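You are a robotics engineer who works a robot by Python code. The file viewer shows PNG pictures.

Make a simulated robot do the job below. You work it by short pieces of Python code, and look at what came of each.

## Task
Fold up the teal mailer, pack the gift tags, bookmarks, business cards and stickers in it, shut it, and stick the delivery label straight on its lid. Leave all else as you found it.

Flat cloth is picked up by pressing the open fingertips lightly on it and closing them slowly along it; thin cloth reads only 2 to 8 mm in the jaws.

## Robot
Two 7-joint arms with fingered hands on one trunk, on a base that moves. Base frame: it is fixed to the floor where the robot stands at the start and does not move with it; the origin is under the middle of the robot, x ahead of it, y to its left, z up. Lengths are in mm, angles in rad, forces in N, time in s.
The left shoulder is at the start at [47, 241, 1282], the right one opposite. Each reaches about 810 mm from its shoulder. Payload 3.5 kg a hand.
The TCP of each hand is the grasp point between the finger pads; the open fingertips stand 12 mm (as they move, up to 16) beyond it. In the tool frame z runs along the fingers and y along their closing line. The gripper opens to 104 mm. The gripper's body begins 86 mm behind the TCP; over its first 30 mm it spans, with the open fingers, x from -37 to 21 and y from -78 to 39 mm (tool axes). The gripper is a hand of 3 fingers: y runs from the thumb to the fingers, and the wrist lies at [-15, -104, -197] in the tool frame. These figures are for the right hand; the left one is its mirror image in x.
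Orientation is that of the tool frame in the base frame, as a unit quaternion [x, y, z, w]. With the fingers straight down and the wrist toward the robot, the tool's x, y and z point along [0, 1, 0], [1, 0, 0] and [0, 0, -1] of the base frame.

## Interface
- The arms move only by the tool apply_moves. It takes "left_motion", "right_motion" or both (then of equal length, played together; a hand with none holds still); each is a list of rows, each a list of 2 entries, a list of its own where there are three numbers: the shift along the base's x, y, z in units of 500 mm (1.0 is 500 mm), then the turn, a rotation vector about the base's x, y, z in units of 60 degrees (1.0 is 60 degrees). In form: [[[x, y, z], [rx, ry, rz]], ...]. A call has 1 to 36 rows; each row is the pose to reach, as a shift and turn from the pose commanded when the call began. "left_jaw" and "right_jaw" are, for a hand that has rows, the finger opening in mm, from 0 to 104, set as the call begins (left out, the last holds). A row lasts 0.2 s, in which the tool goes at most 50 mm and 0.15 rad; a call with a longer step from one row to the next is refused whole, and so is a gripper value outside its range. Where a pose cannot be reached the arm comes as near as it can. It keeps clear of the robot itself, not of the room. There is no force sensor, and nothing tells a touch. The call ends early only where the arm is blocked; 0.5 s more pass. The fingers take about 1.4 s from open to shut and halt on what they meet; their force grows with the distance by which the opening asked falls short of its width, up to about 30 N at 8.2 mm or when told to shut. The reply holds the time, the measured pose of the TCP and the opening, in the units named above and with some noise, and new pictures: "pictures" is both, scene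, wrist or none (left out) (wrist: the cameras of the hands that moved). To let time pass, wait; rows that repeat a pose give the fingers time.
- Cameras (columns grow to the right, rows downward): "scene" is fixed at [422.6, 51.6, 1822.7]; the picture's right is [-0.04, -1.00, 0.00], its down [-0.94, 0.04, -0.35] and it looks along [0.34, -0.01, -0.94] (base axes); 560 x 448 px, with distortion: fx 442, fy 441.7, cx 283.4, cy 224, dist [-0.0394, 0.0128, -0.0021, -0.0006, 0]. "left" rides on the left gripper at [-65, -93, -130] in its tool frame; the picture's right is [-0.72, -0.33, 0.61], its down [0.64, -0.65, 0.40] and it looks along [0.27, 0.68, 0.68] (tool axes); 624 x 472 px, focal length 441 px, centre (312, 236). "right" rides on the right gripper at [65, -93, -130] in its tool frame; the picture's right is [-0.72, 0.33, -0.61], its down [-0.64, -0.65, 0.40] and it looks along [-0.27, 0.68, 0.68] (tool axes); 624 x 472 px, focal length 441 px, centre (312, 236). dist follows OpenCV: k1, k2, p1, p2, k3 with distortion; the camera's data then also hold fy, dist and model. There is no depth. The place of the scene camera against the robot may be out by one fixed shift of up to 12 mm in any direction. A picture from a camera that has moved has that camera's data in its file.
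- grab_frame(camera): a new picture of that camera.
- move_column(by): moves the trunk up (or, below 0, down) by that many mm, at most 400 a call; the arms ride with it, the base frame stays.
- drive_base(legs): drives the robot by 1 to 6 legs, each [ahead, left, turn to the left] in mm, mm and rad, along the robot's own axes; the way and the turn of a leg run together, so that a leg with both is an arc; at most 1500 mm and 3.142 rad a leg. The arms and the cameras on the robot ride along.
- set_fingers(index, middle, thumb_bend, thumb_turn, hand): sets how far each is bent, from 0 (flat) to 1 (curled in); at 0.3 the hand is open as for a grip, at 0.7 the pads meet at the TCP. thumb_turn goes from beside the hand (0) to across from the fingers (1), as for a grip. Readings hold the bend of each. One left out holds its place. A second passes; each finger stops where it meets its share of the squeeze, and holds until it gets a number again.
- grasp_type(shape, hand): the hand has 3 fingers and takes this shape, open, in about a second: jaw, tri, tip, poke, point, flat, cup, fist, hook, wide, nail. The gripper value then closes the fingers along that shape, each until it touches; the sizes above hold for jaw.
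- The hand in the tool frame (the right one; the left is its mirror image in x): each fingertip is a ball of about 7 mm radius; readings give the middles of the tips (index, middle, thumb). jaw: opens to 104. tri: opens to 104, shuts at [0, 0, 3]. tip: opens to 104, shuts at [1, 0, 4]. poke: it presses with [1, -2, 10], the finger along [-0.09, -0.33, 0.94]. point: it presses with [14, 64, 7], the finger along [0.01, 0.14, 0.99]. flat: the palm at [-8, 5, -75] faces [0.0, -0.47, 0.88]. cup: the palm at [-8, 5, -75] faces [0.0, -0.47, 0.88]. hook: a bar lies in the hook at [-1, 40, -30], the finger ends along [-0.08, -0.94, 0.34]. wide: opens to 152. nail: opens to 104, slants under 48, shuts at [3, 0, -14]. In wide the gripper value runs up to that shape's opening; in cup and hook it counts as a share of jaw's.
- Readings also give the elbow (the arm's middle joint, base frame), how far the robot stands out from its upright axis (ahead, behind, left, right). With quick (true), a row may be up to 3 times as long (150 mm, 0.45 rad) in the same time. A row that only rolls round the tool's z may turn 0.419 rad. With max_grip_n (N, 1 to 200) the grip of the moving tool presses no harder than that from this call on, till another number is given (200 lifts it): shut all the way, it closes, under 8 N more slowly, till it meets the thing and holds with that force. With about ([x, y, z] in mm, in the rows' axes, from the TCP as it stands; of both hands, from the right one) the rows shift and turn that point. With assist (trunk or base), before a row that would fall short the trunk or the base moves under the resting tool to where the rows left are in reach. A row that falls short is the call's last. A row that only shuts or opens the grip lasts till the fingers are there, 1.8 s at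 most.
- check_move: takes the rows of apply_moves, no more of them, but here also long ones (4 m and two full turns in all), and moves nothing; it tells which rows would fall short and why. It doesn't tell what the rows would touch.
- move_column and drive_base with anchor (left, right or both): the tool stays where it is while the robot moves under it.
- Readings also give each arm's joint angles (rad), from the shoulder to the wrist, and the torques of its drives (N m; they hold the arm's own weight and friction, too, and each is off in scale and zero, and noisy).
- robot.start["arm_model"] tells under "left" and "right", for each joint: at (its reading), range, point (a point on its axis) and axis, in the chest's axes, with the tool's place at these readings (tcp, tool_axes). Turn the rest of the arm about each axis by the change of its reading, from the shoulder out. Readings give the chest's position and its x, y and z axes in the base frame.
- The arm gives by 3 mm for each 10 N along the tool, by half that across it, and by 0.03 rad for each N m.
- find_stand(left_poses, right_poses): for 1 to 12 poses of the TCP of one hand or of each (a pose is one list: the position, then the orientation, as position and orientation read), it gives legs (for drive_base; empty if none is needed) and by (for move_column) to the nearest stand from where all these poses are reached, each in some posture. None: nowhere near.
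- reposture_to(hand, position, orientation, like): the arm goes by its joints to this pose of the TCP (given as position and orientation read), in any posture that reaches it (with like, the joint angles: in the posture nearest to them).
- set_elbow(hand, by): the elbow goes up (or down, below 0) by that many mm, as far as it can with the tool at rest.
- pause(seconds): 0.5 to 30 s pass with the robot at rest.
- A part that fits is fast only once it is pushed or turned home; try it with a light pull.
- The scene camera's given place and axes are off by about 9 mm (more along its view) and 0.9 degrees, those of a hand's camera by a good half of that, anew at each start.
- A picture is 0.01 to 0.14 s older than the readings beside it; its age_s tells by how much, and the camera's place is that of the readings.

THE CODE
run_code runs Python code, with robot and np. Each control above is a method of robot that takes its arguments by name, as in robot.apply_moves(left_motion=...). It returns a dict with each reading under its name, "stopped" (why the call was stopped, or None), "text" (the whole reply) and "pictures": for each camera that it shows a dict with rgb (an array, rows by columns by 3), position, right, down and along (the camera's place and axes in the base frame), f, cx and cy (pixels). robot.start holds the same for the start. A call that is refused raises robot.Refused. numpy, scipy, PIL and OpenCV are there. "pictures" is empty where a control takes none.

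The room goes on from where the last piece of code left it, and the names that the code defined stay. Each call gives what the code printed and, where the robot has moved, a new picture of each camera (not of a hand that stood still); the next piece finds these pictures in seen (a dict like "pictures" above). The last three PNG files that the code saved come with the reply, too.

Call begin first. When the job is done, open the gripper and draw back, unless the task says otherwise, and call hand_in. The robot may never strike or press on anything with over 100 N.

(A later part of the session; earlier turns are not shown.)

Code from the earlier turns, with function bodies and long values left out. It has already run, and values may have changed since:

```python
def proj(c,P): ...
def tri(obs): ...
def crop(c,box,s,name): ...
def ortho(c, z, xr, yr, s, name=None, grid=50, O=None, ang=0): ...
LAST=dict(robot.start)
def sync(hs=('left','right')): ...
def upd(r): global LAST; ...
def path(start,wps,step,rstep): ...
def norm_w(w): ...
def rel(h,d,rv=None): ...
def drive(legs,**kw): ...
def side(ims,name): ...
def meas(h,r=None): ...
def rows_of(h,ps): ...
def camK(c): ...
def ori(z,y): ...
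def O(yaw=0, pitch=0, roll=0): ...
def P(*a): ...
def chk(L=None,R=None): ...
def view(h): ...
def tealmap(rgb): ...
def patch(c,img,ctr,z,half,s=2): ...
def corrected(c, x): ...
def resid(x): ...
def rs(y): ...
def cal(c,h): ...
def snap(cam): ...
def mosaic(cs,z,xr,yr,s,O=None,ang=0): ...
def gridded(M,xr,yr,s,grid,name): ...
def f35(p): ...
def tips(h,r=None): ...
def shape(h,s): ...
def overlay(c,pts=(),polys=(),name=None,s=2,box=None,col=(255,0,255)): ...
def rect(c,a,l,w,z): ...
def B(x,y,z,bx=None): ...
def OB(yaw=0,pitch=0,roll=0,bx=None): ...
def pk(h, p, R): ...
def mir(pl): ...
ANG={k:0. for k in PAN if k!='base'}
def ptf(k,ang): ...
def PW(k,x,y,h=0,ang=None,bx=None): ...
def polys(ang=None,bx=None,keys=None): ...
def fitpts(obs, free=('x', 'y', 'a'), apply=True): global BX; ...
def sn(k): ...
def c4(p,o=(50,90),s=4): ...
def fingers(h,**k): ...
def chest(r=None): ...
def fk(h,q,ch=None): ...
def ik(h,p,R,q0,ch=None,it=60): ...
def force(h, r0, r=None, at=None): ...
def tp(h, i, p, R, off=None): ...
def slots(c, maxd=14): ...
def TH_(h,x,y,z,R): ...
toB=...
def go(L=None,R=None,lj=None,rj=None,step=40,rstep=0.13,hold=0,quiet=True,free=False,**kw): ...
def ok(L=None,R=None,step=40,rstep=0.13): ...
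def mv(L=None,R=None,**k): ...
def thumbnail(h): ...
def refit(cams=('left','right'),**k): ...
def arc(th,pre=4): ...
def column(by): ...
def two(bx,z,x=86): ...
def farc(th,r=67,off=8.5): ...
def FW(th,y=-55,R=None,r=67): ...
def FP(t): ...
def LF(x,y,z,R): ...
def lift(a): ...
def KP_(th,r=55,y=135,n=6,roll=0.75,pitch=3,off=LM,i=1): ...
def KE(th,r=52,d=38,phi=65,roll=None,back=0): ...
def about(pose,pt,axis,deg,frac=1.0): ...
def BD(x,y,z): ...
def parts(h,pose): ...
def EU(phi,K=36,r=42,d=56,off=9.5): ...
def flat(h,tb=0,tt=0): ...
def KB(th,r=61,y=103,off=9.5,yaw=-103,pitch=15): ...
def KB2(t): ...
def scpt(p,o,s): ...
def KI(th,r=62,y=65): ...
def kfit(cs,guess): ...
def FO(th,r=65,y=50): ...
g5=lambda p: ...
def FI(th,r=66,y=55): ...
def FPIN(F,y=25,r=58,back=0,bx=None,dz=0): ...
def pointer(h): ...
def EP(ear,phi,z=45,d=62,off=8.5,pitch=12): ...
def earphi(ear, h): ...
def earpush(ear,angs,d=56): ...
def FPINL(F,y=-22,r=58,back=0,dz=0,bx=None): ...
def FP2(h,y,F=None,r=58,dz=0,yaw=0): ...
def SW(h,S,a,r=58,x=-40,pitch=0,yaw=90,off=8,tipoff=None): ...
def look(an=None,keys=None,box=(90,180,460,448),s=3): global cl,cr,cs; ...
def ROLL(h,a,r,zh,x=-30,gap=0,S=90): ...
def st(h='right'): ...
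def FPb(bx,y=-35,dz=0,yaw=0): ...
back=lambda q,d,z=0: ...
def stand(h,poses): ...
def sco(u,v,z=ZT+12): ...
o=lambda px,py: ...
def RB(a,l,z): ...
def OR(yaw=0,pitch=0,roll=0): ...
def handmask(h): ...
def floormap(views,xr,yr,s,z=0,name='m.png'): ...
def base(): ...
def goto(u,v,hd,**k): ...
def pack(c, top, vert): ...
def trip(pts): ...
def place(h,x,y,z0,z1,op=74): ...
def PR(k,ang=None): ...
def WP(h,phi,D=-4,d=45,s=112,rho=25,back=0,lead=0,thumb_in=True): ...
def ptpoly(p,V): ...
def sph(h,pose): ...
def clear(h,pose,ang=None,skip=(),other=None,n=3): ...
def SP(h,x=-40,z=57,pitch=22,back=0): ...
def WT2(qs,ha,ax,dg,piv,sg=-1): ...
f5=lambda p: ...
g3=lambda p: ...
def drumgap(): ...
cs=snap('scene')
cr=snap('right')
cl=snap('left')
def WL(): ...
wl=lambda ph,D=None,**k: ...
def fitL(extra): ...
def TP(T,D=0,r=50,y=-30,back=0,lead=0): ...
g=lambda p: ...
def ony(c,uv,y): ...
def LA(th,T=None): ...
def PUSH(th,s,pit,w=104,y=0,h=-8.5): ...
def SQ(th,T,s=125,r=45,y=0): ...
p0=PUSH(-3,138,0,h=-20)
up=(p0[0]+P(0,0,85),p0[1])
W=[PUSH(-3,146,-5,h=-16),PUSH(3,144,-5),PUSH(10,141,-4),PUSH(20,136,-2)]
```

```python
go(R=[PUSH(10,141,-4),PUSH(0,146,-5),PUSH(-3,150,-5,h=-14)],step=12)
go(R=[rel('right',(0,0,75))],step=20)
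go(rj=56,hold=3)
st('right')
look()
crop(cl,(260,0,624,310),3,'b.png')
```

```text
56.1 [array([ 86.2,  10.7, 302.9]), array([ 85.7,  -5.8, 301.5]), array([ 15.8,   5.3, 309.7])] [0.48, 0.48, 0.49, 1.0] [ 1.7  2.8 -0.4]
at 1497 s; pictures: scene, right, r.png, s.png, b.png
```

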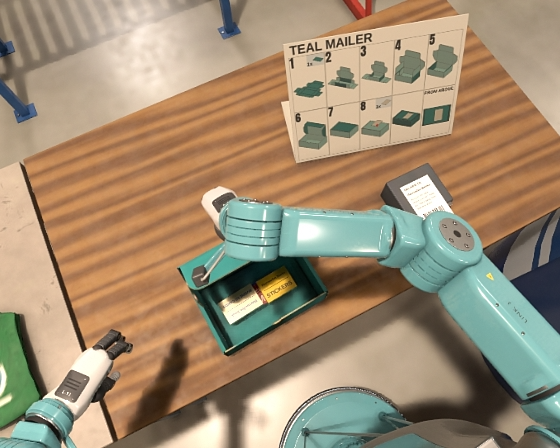

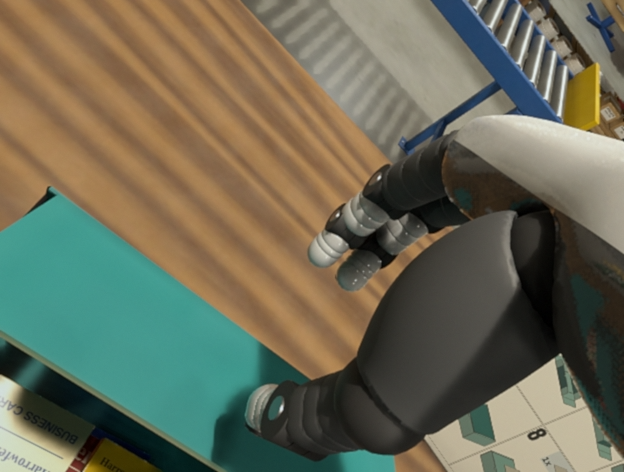

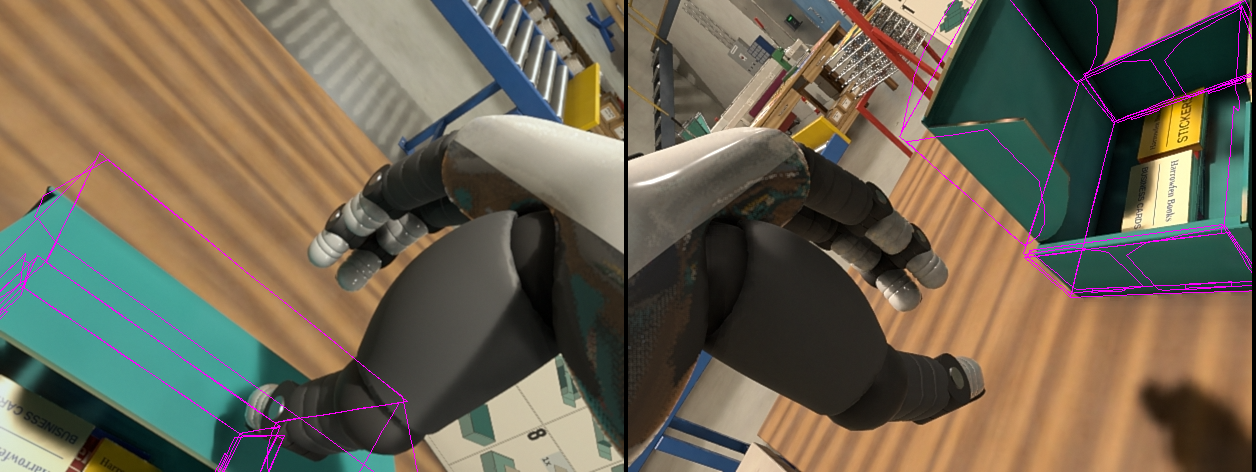

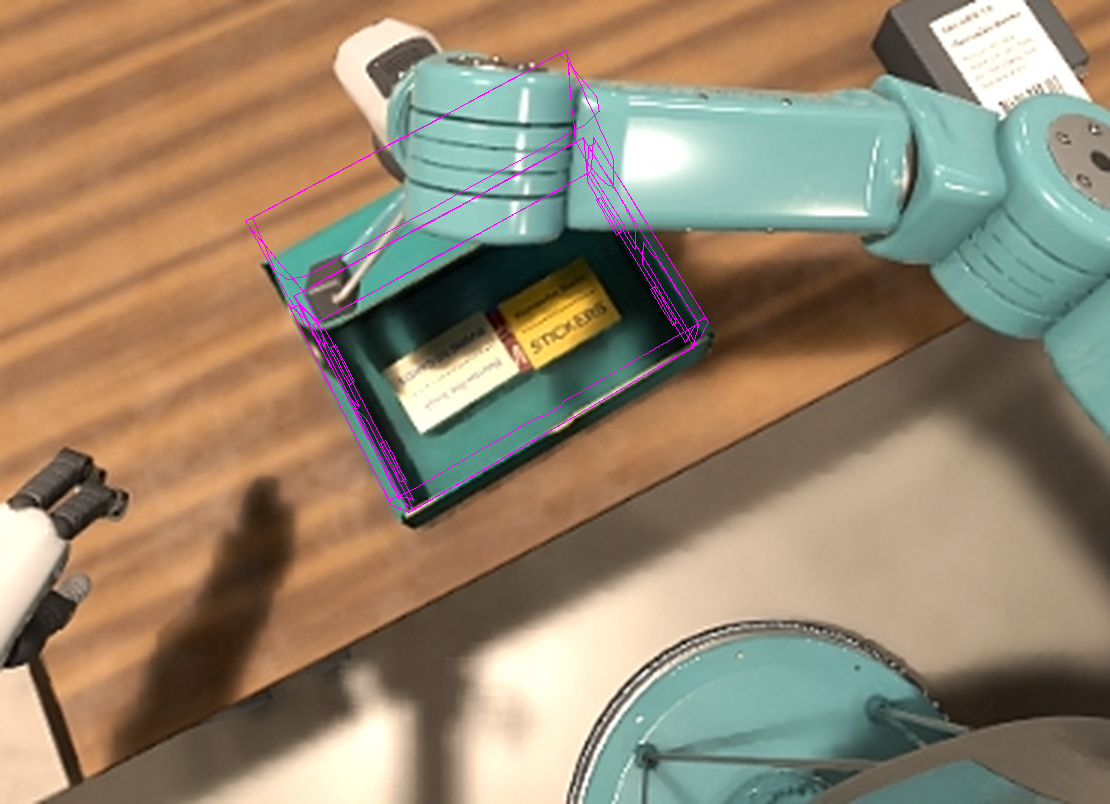

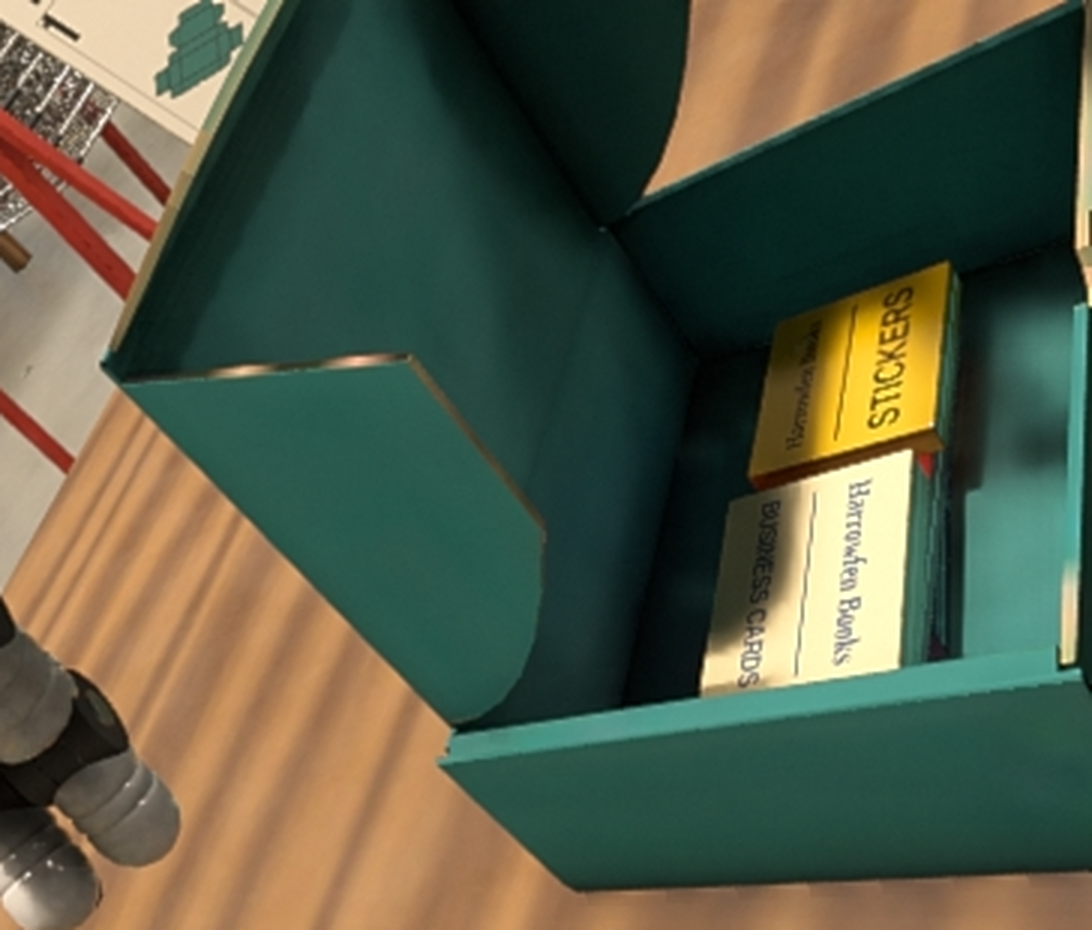

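```python
oL=[(cl,scpt(p,(260,0),3),k,x,y) for p,k,x,y in [((440,765),'Sl',82,204),((1080,678),'Sl',-82,204),((578,888),'base',82,126),((102,362),'D',317,115),((412,355),'Wl',287,184),((452,725),'D',160,115),((603,230),'D',160,-115)]]
oS=[(cs,scpt(p,(90,180),3),k,x,y) for p,k,x,y in [((261,264),'D',317,115),((402,518),'Sl',-82,204),((713,335),'Sr',-82,-204)]]
oR=[(cr,(50,187),'D',317,-115*-1)]
fitpts(oL+oS+oR,free=('x','y','a','D','K','Wl'),apply=True)
look(keys=['F','Sl','Sr','K','D','T','Wl','Wr'])
```

```text
{'x': np.float64(604.0), 'y': np.float64(-159.1), 'a': np.float64(3.6), 'D': np.float64(0.2), 'K': np.float64(91.7), 'Wl': np.float64(93.2)} res [2.  2.4 1.4 3.1 0.1 2.6 1.9 1.6 0.6 1.7 3.9]
at 1497 s; pictures: r.png, s.png
```

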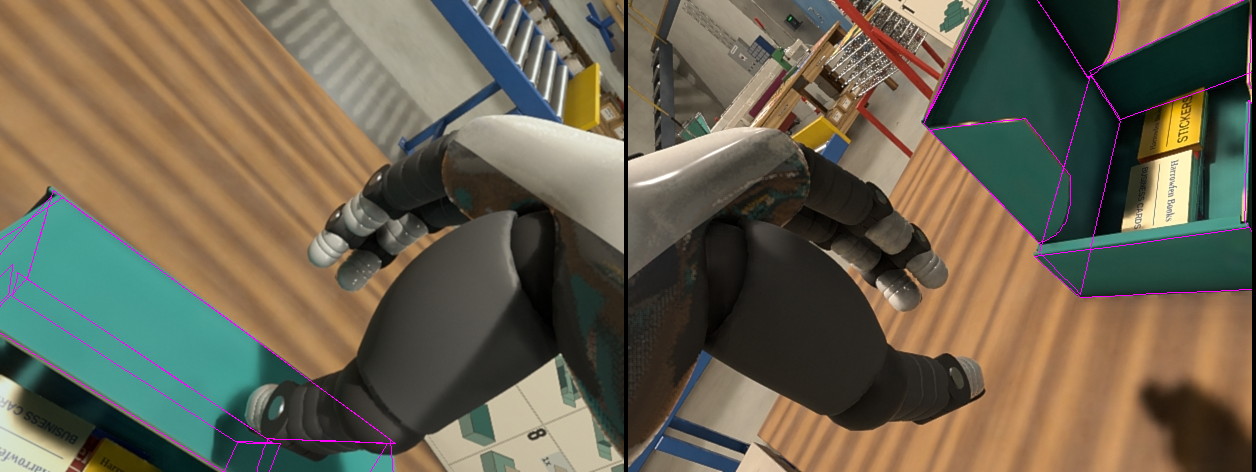

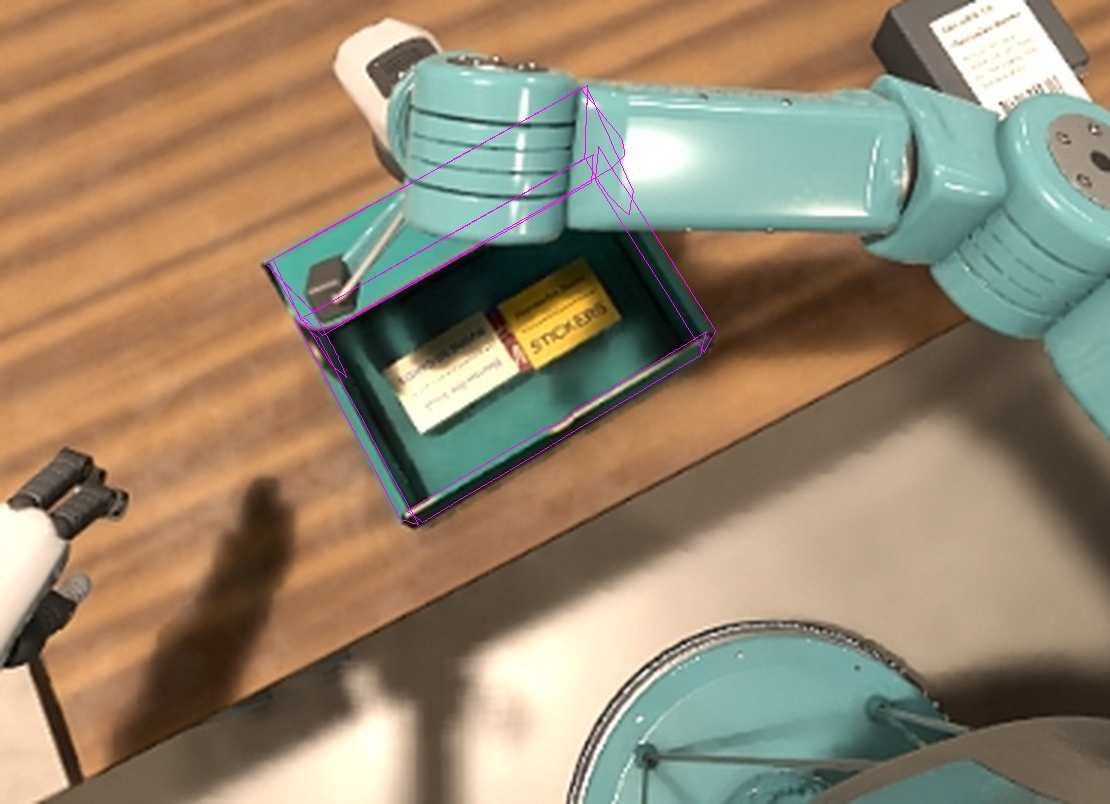

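```python
def THU(th,T,r=40,pit=-5,w=56,y=-2,h=-8.5):
    Tc=PW('T',317+r,y,h,LA(th,T)); R=OB(0,pit)
    return (Tc-R.apply([0,-(7.5+w/2),3]),R)
W=[THU(2,62,h=-22),THU(2,62),THU(10,65),THU(18,68),THU(25,70)]
for p in W: print(toB(p[0]).round(0))
print(ok(R=W+[THU(35,73),THU(45,74)]))
go(R=W[:1],step=20)
go(R=W[1:],step=8,hold=1)
st('right')
look(LA(25,70),keys=['F','Sl','Sr','K','D','T','Wl','Wr'])
```

```text
[ 84.  -2. 273.]
[ 78.  -2. 261.]
[ 51.  -2. 252.]
[ 27.  -2. 239.]
[  8.  -2. 226.]
True
57.0 [array([ 43.8,   4.1, 219.5]), array([ 43.3, -12.4, 218.1]), array([-27.9,  -1.9, 226.2])] [0.48, 0.48, 0.48, 1.0] [ 1.6  0.6 -0. ]
at 1501 s; pictures: scene, right, r.png, s.png
```

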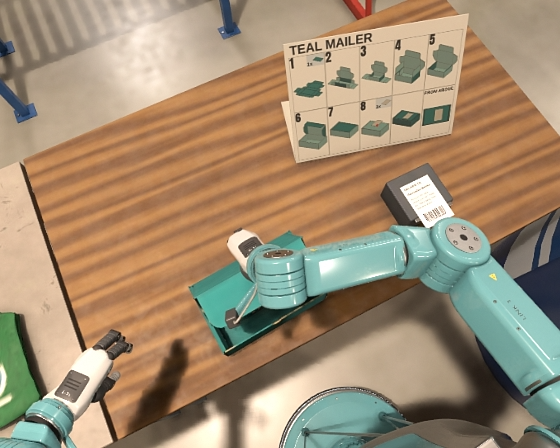

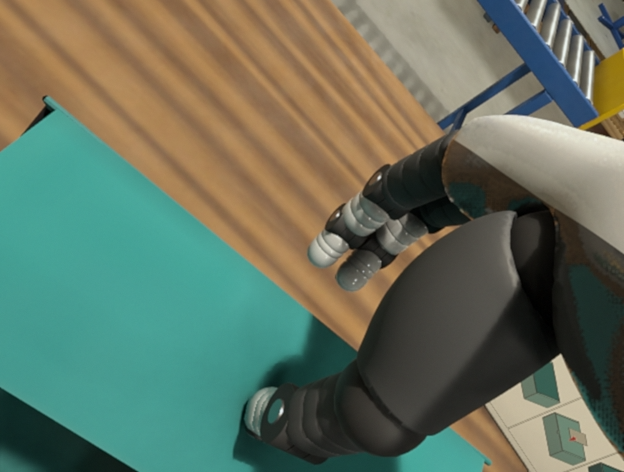

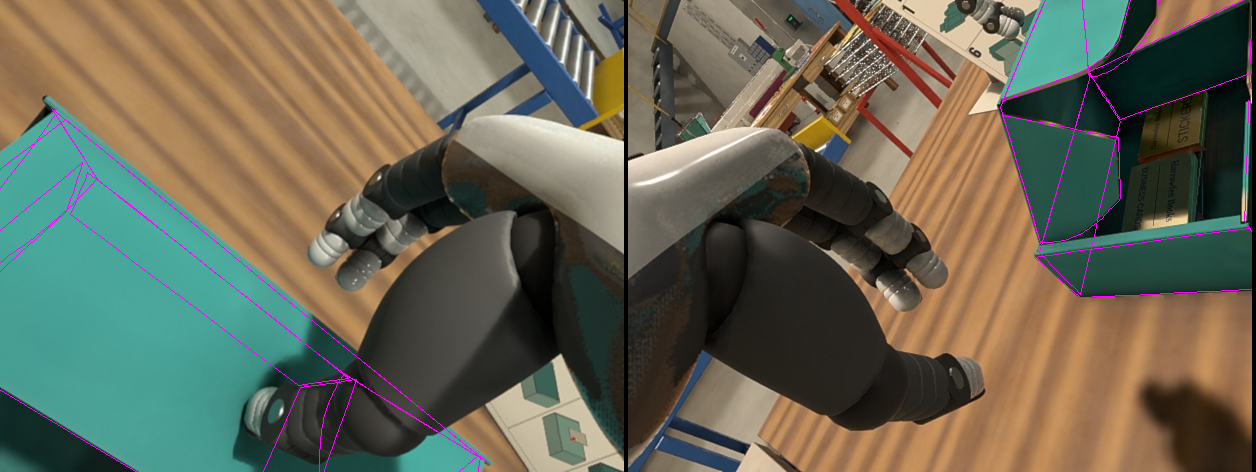

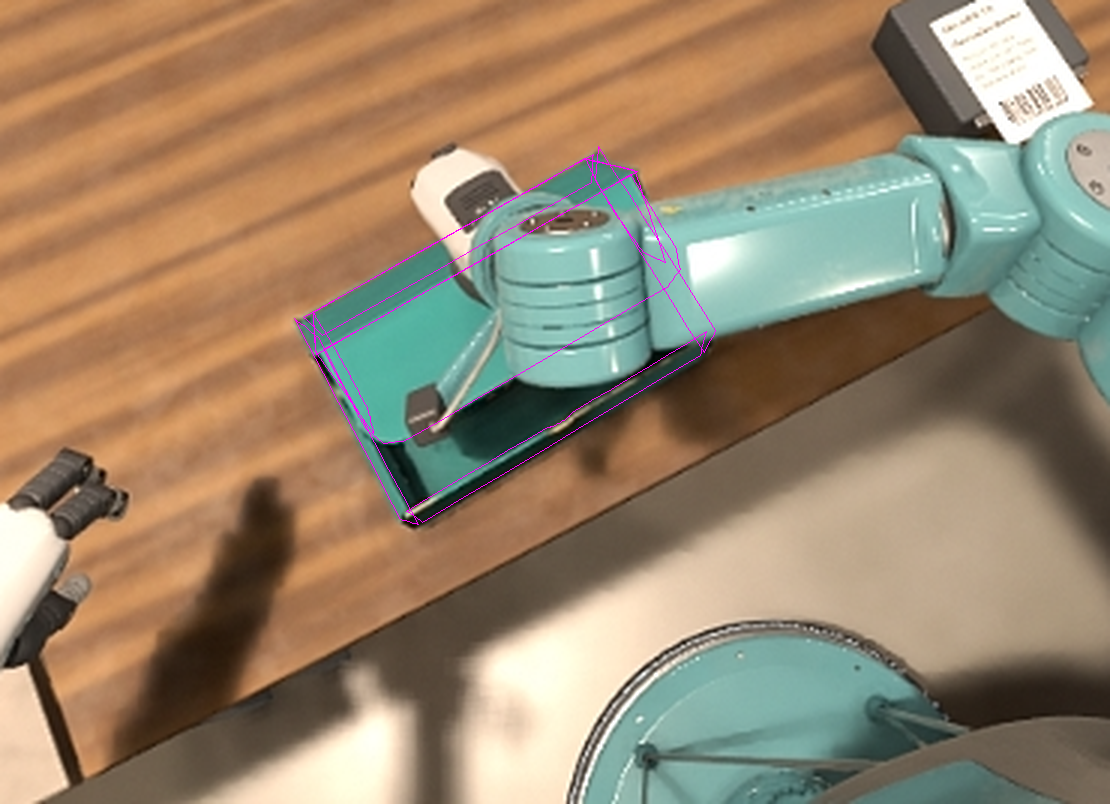

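```python
print(SQ(45,74,s=138,r=40)[1:],SQ(52,74,s=130,r=40)[1:],SQ(55,110,s=130,r=40)[1:])
go(R=[THU(32,72),THU(38,73),THU(45,74)],step=8,hold=1)
st('right')
look(LA(45,74),keys=['F','Sl','Sr','K','D','T','Wl','Wr'])
crop(cl,(300,0,624,310),3,'b.png')
```

```text
(45.54639488383156, np.float64(2.9777342164881064)) (51.171219243406256, np.float64(4.785508535811973)) (39.75582569989028, np.float64(29.559834983518012))
56.9 [array([ -0.8,   4.4, 170.9]), array([  0.4, -12.6, 170. ]), array([-70.9,  -1.7, 178.1])] [0.48, 0.48, 0.48, 1.0] [0.8 0.8 0.1]
at 1504 s; pictures: scene, right, r.png, s.png, b.png
```

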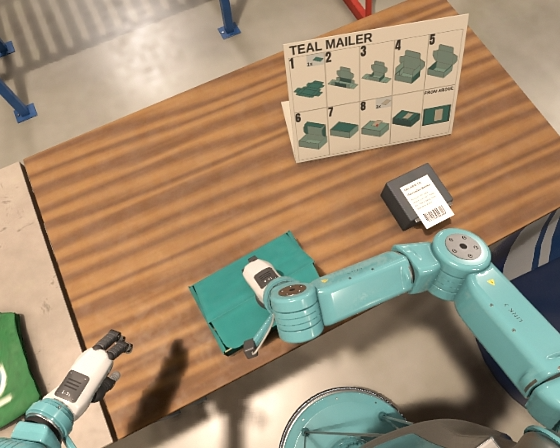

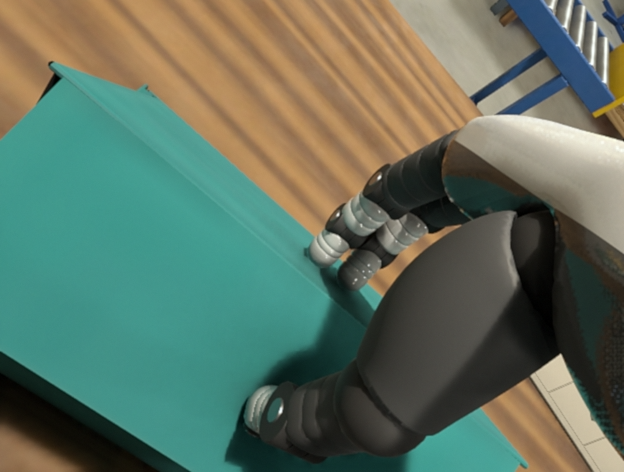

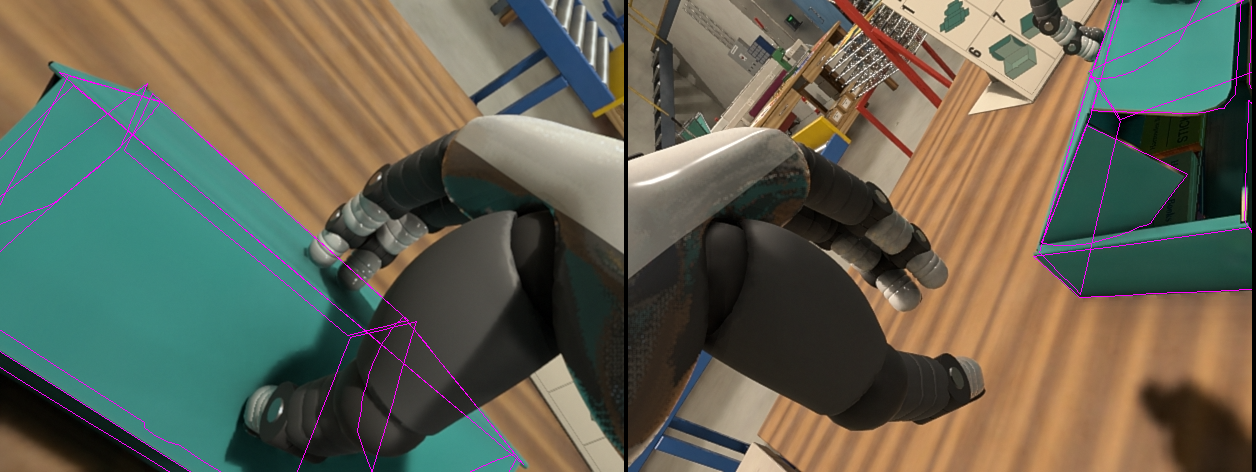

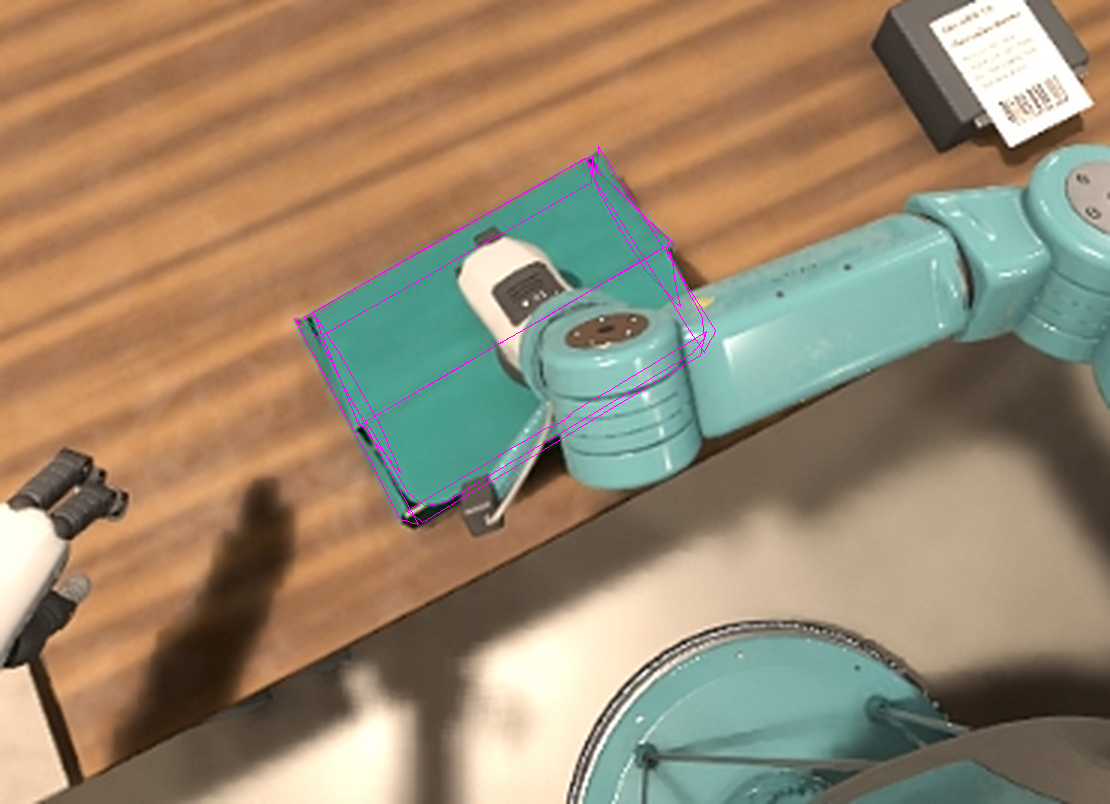

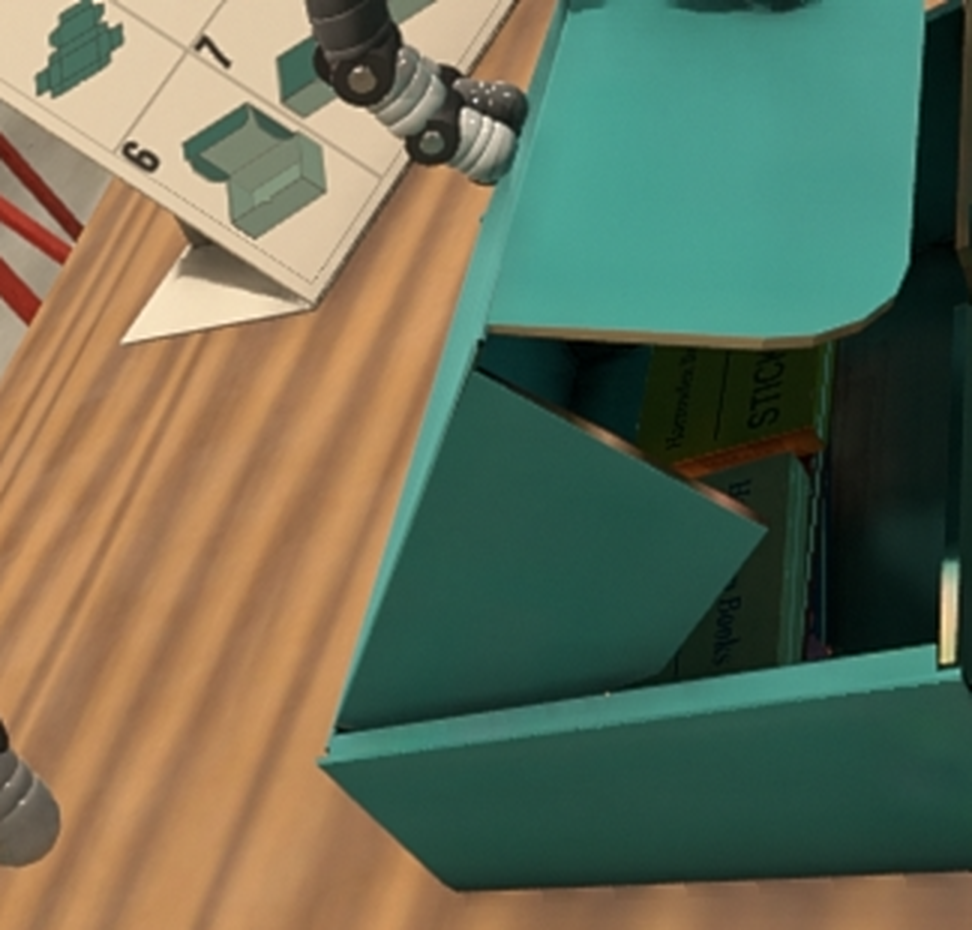

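```python
mv(L=[(B(-95,270,215),OB(-50,15))])
for th,T in [(48,76),(49,84),(50,92)]:
    p,w,pit=SQ(th,T,s=123,r=42,y=-2); print(th,T,round(w,1),round(pit,1))
    go(R=[p],rj=w,step=4,rstep=0.04,hold=1); st('right')
look(LA(50,92),keys=['F','Sl','Sr','K','D','T','Wl','Wr'])
crop(cl,(250,0,624,330),3,'b.png')
```

```text
48 76 57.5 -1.1
61.4 [array([ -4.1,   5.7, 163.1]), array([ -4.5, -11.6, 163.2]), array([-77.7,  -0.6, 164.7])] [0.48, 0.48, 0.45, 1.0] [ 1.1  1.8 -1.2]
49 84 55.0 4.3
55.7 [array([ -8. ,   6.7, 161.9]), array([ -6.5, -10. , 162.1]), array([-79.2,   0.7, 158. ])] [0.49, 0.49, 0.48, 1.0] [ 0.3  2.3 -0.8]
50 92 52.1 9.7
53.3 [array([ -7.9,   6. , 161.9]), array([ -8.7, -11. , 161. ]), array([-76.2,  -0.4, 150.3])] [0.5, 0.5, 0.49, 1.0] [0.6 1.8 0.2]
at 1509 s; pictures: scene, right, left, r.png, s.png, b.png
```

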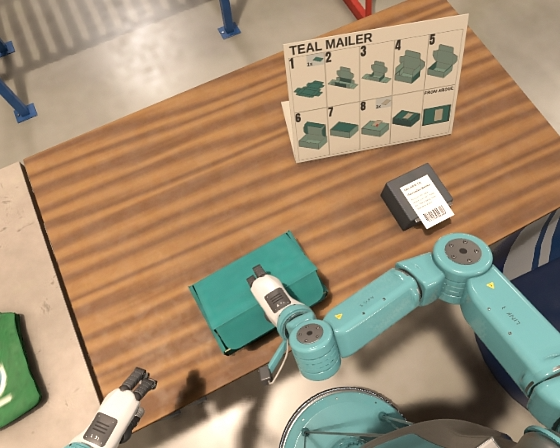

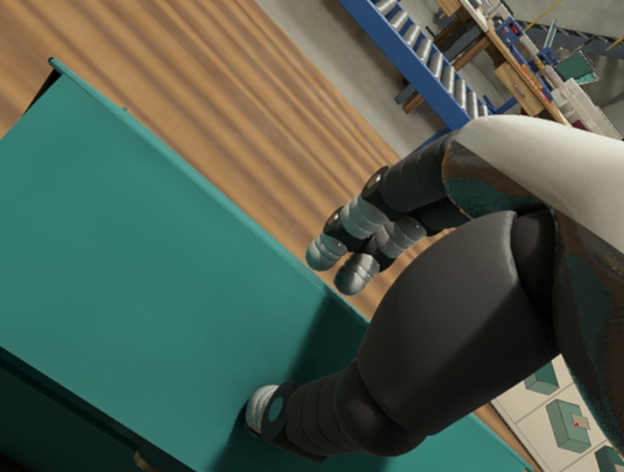

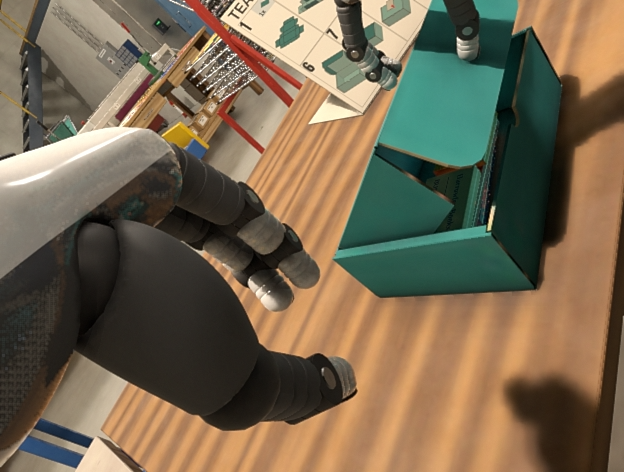

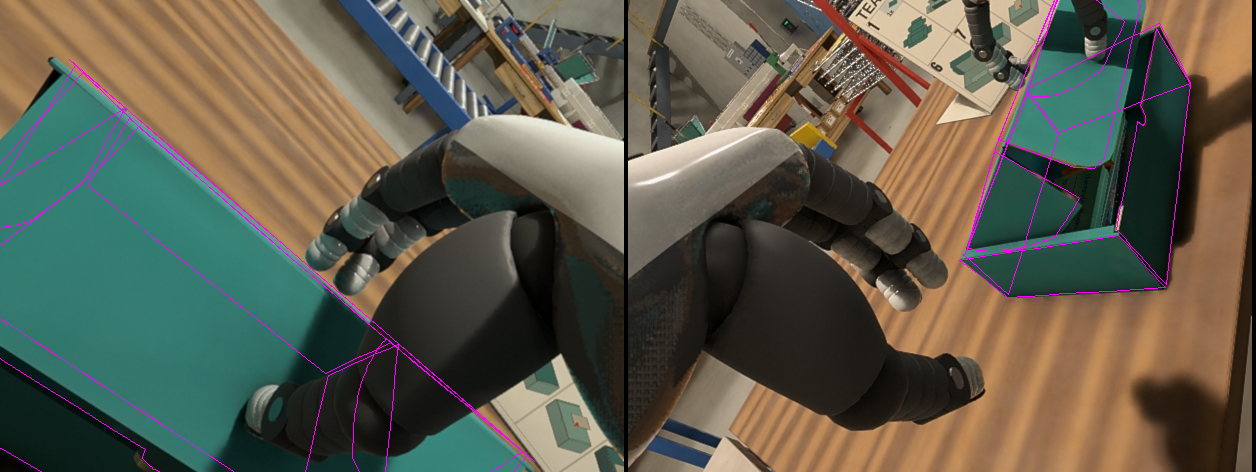

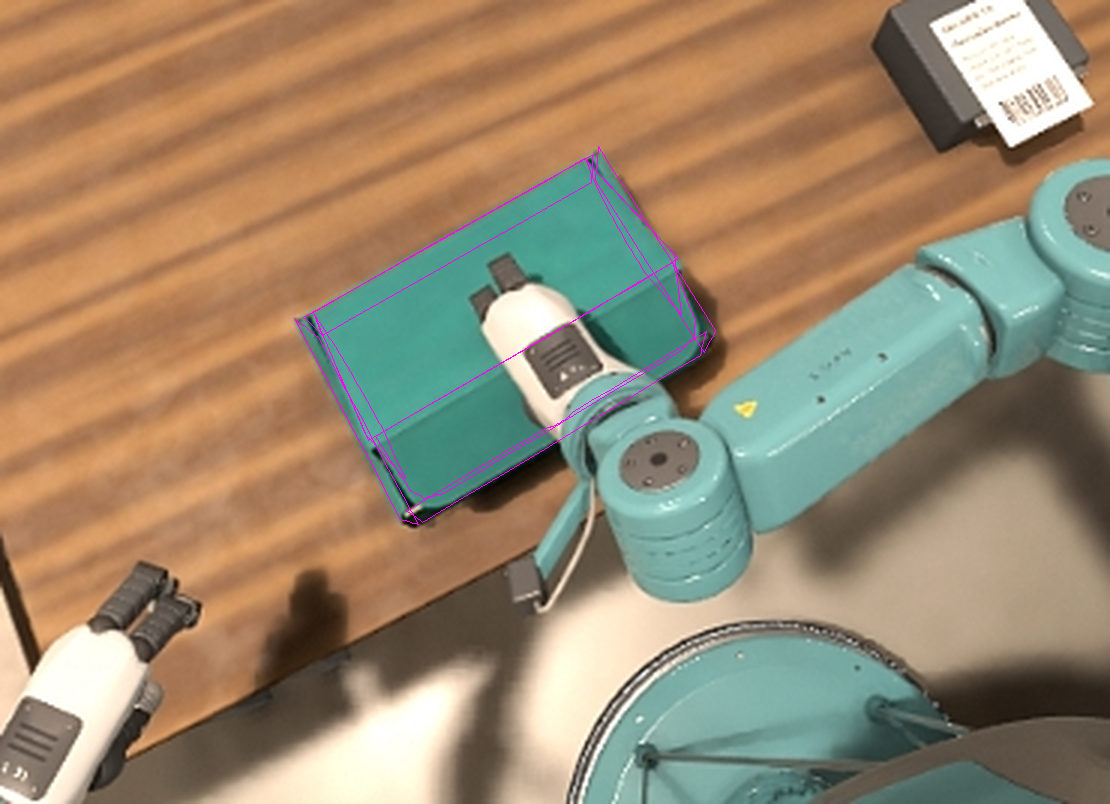

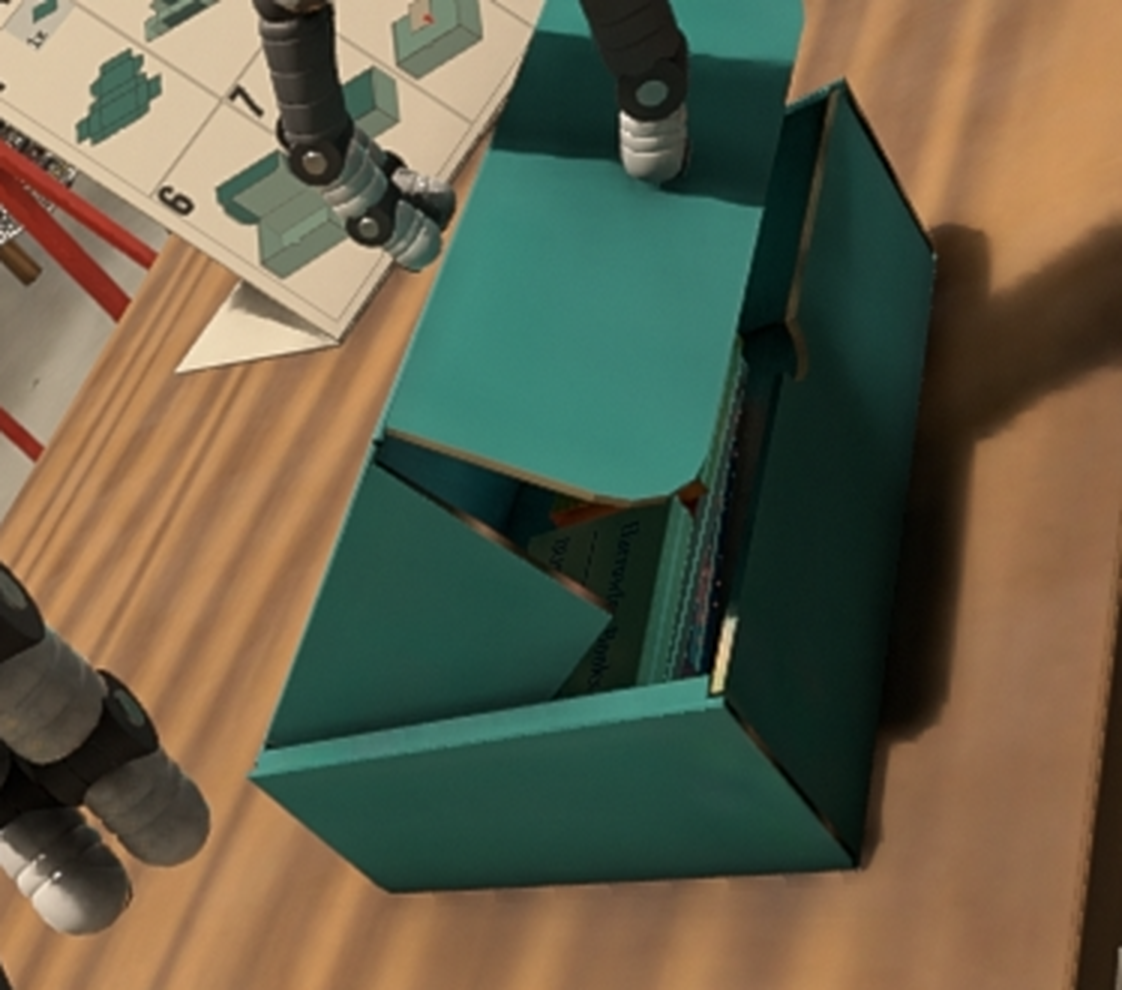

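```python
ANG.update(LA(52,84))
oL=[(cl,scpt(p,(250,0),3),k,x,y) for p,k,x,y in [((250,775),'Sl',82,204),((724,700),'Sl',-82,204),((388,890),'base',82,126),((858,866),'base',-82,126),((843,80),'Sr',-82,-204),((376,438),'D',317,115),((612,617),'Wl',287,184),((625,500),'T',372,110),((700,478),'T',390,93),((268,748),'D',160,115)]]
oS=[(cs,scpt(p,(90,180),3),k,x,y) for p,k,x,y in [((371,450),'D',317,115),((684,265),'D',317,-115),((402,518),'Sl',-82,204),((713,335),'Sr',-82,-204)]]
oR=[(cr,(51,59),'D',317,115)]
fitpts(oL+oS+oR,free=('x','y','a','D','K','T','Wl'),apply=True)
def state():
    th=ANG['D']+ANG['K']-90; print('theta',round(th,1),'T',round(ANG['T'],1),'tip',toB(PW('T',390,0)).round(1),'crease',toB(PW('T',317,0)).round(1),'hinge',toB(PW('D',158,0)).round(1))
    t=tips('right')
    for nm,q,k,x0 in (('idx',t[0],'D',158),('mid',t[1],'D',158),('thumb',t[2],'T',317)):
        print(nm,(PR(k).T@(q-PW(k,x0,0))).round(1))
state()
look(keys=['F','Sl','Sr','K','D','T','Wl','Wr'])
```

```text
{'x': np.float64(603.8), 'y': np.float64(-157.6), 'a': np.float64(3.6), 'D': np.float64(45.6), 'K': np.float64(94.8), 'T': np.float64(90.7), 'Wl': np.float64(88.0)} res [3.8 4.1 1.8 1.9 2.6 1.5 2.  4.5 2.  2.7 0.5 1.2 1.3 1.1 2.9]
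theta 50.4 T 90.7 tip [-92.7   0.  121.4] crease [-46.7  -0.  178.2] hinge [75.7 -0.  76.7]
idx [118.6   4.5 -12.3]
mid [118.7 -12.5 -11.1]
thumb [40.1 -1.9 -5.3]
at 1509 s; pictures: r.png, s.png
```

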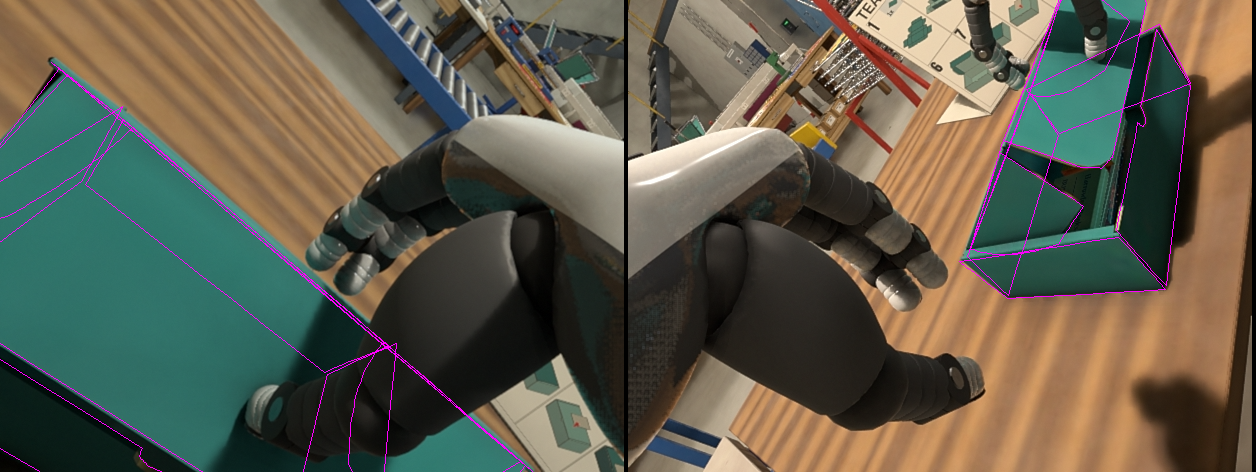

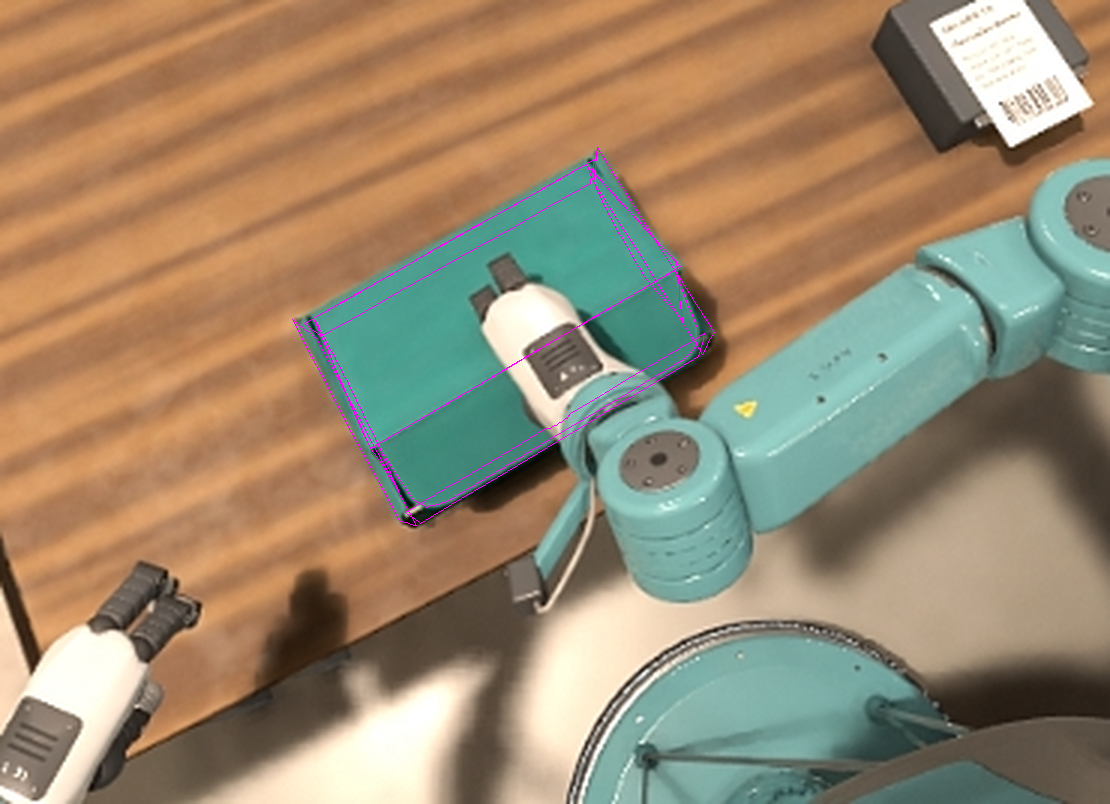

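```python
def SQ(th,T,s=120,r=42,y=-2,hf=-8.5,ht=-6.5):
    an=LA(th,T); Fc=toB(PW('D',158+s,y,hf,an)); Tc=toB(PW('T',317+r,y,ht,an))
    d=np.hypot(*(Fc-Tc)[[0,2]]); pit=np.degrees(np.arctan2(Fc[2]-Tc[2],Fc[0]-Tc[0])); R=OB(0,pit)
    return (B(*((Fc+Tc)/2))-R.apply([0,0,3]),R),float(d-14.5),pit
for th,T in [(50.5,99),(51,106),(52,113)]:
    p,w,pit=SQ(th,T); print(th,T,round(w,1),round(pit,1))
    go(R=[p],rj=w,step=4,rstep=0.04,hold=1); st('right')
ANG.update(LA(52,113))
look(keys=['F','Sl','Sr','K','D','T','Wl','Wr'])
crop(cl,(250,0,624,330),3,'b.png')
```

```text
50.5 99 49.6 13.2
50.1 [array([ -8.9,   7. , 158.1]), array([ -9. , -10.2, 158.9]), array([-73.1,  -0.8, 144.3])] [0.51, 0.51, 0.5, 1.0] [ 2.4  2.5 -0. ]
51 106 46.3 17.4
46.1 [array([-13.6,   5.8, 156.8]), array([-12.6, -11.1, 157.3]), array([-71.1,   0.3, 140.6])] [0.53, 0.53, 0.52, 1.0] [-0.3  1.9 -0.2]
52 113 42.8 22.1
42.3 [array([-12.8,   7. , 155.6]), array([-13.1,  -9.4, 155.8]), array([-68.5,   0.2, 135.5])] [0.54, 0.54, 0.54, 1.0] [ 0.2  3.3 -0.2]
at 1512 s; pictures: scene, right, r.png, s.png, b.png
```

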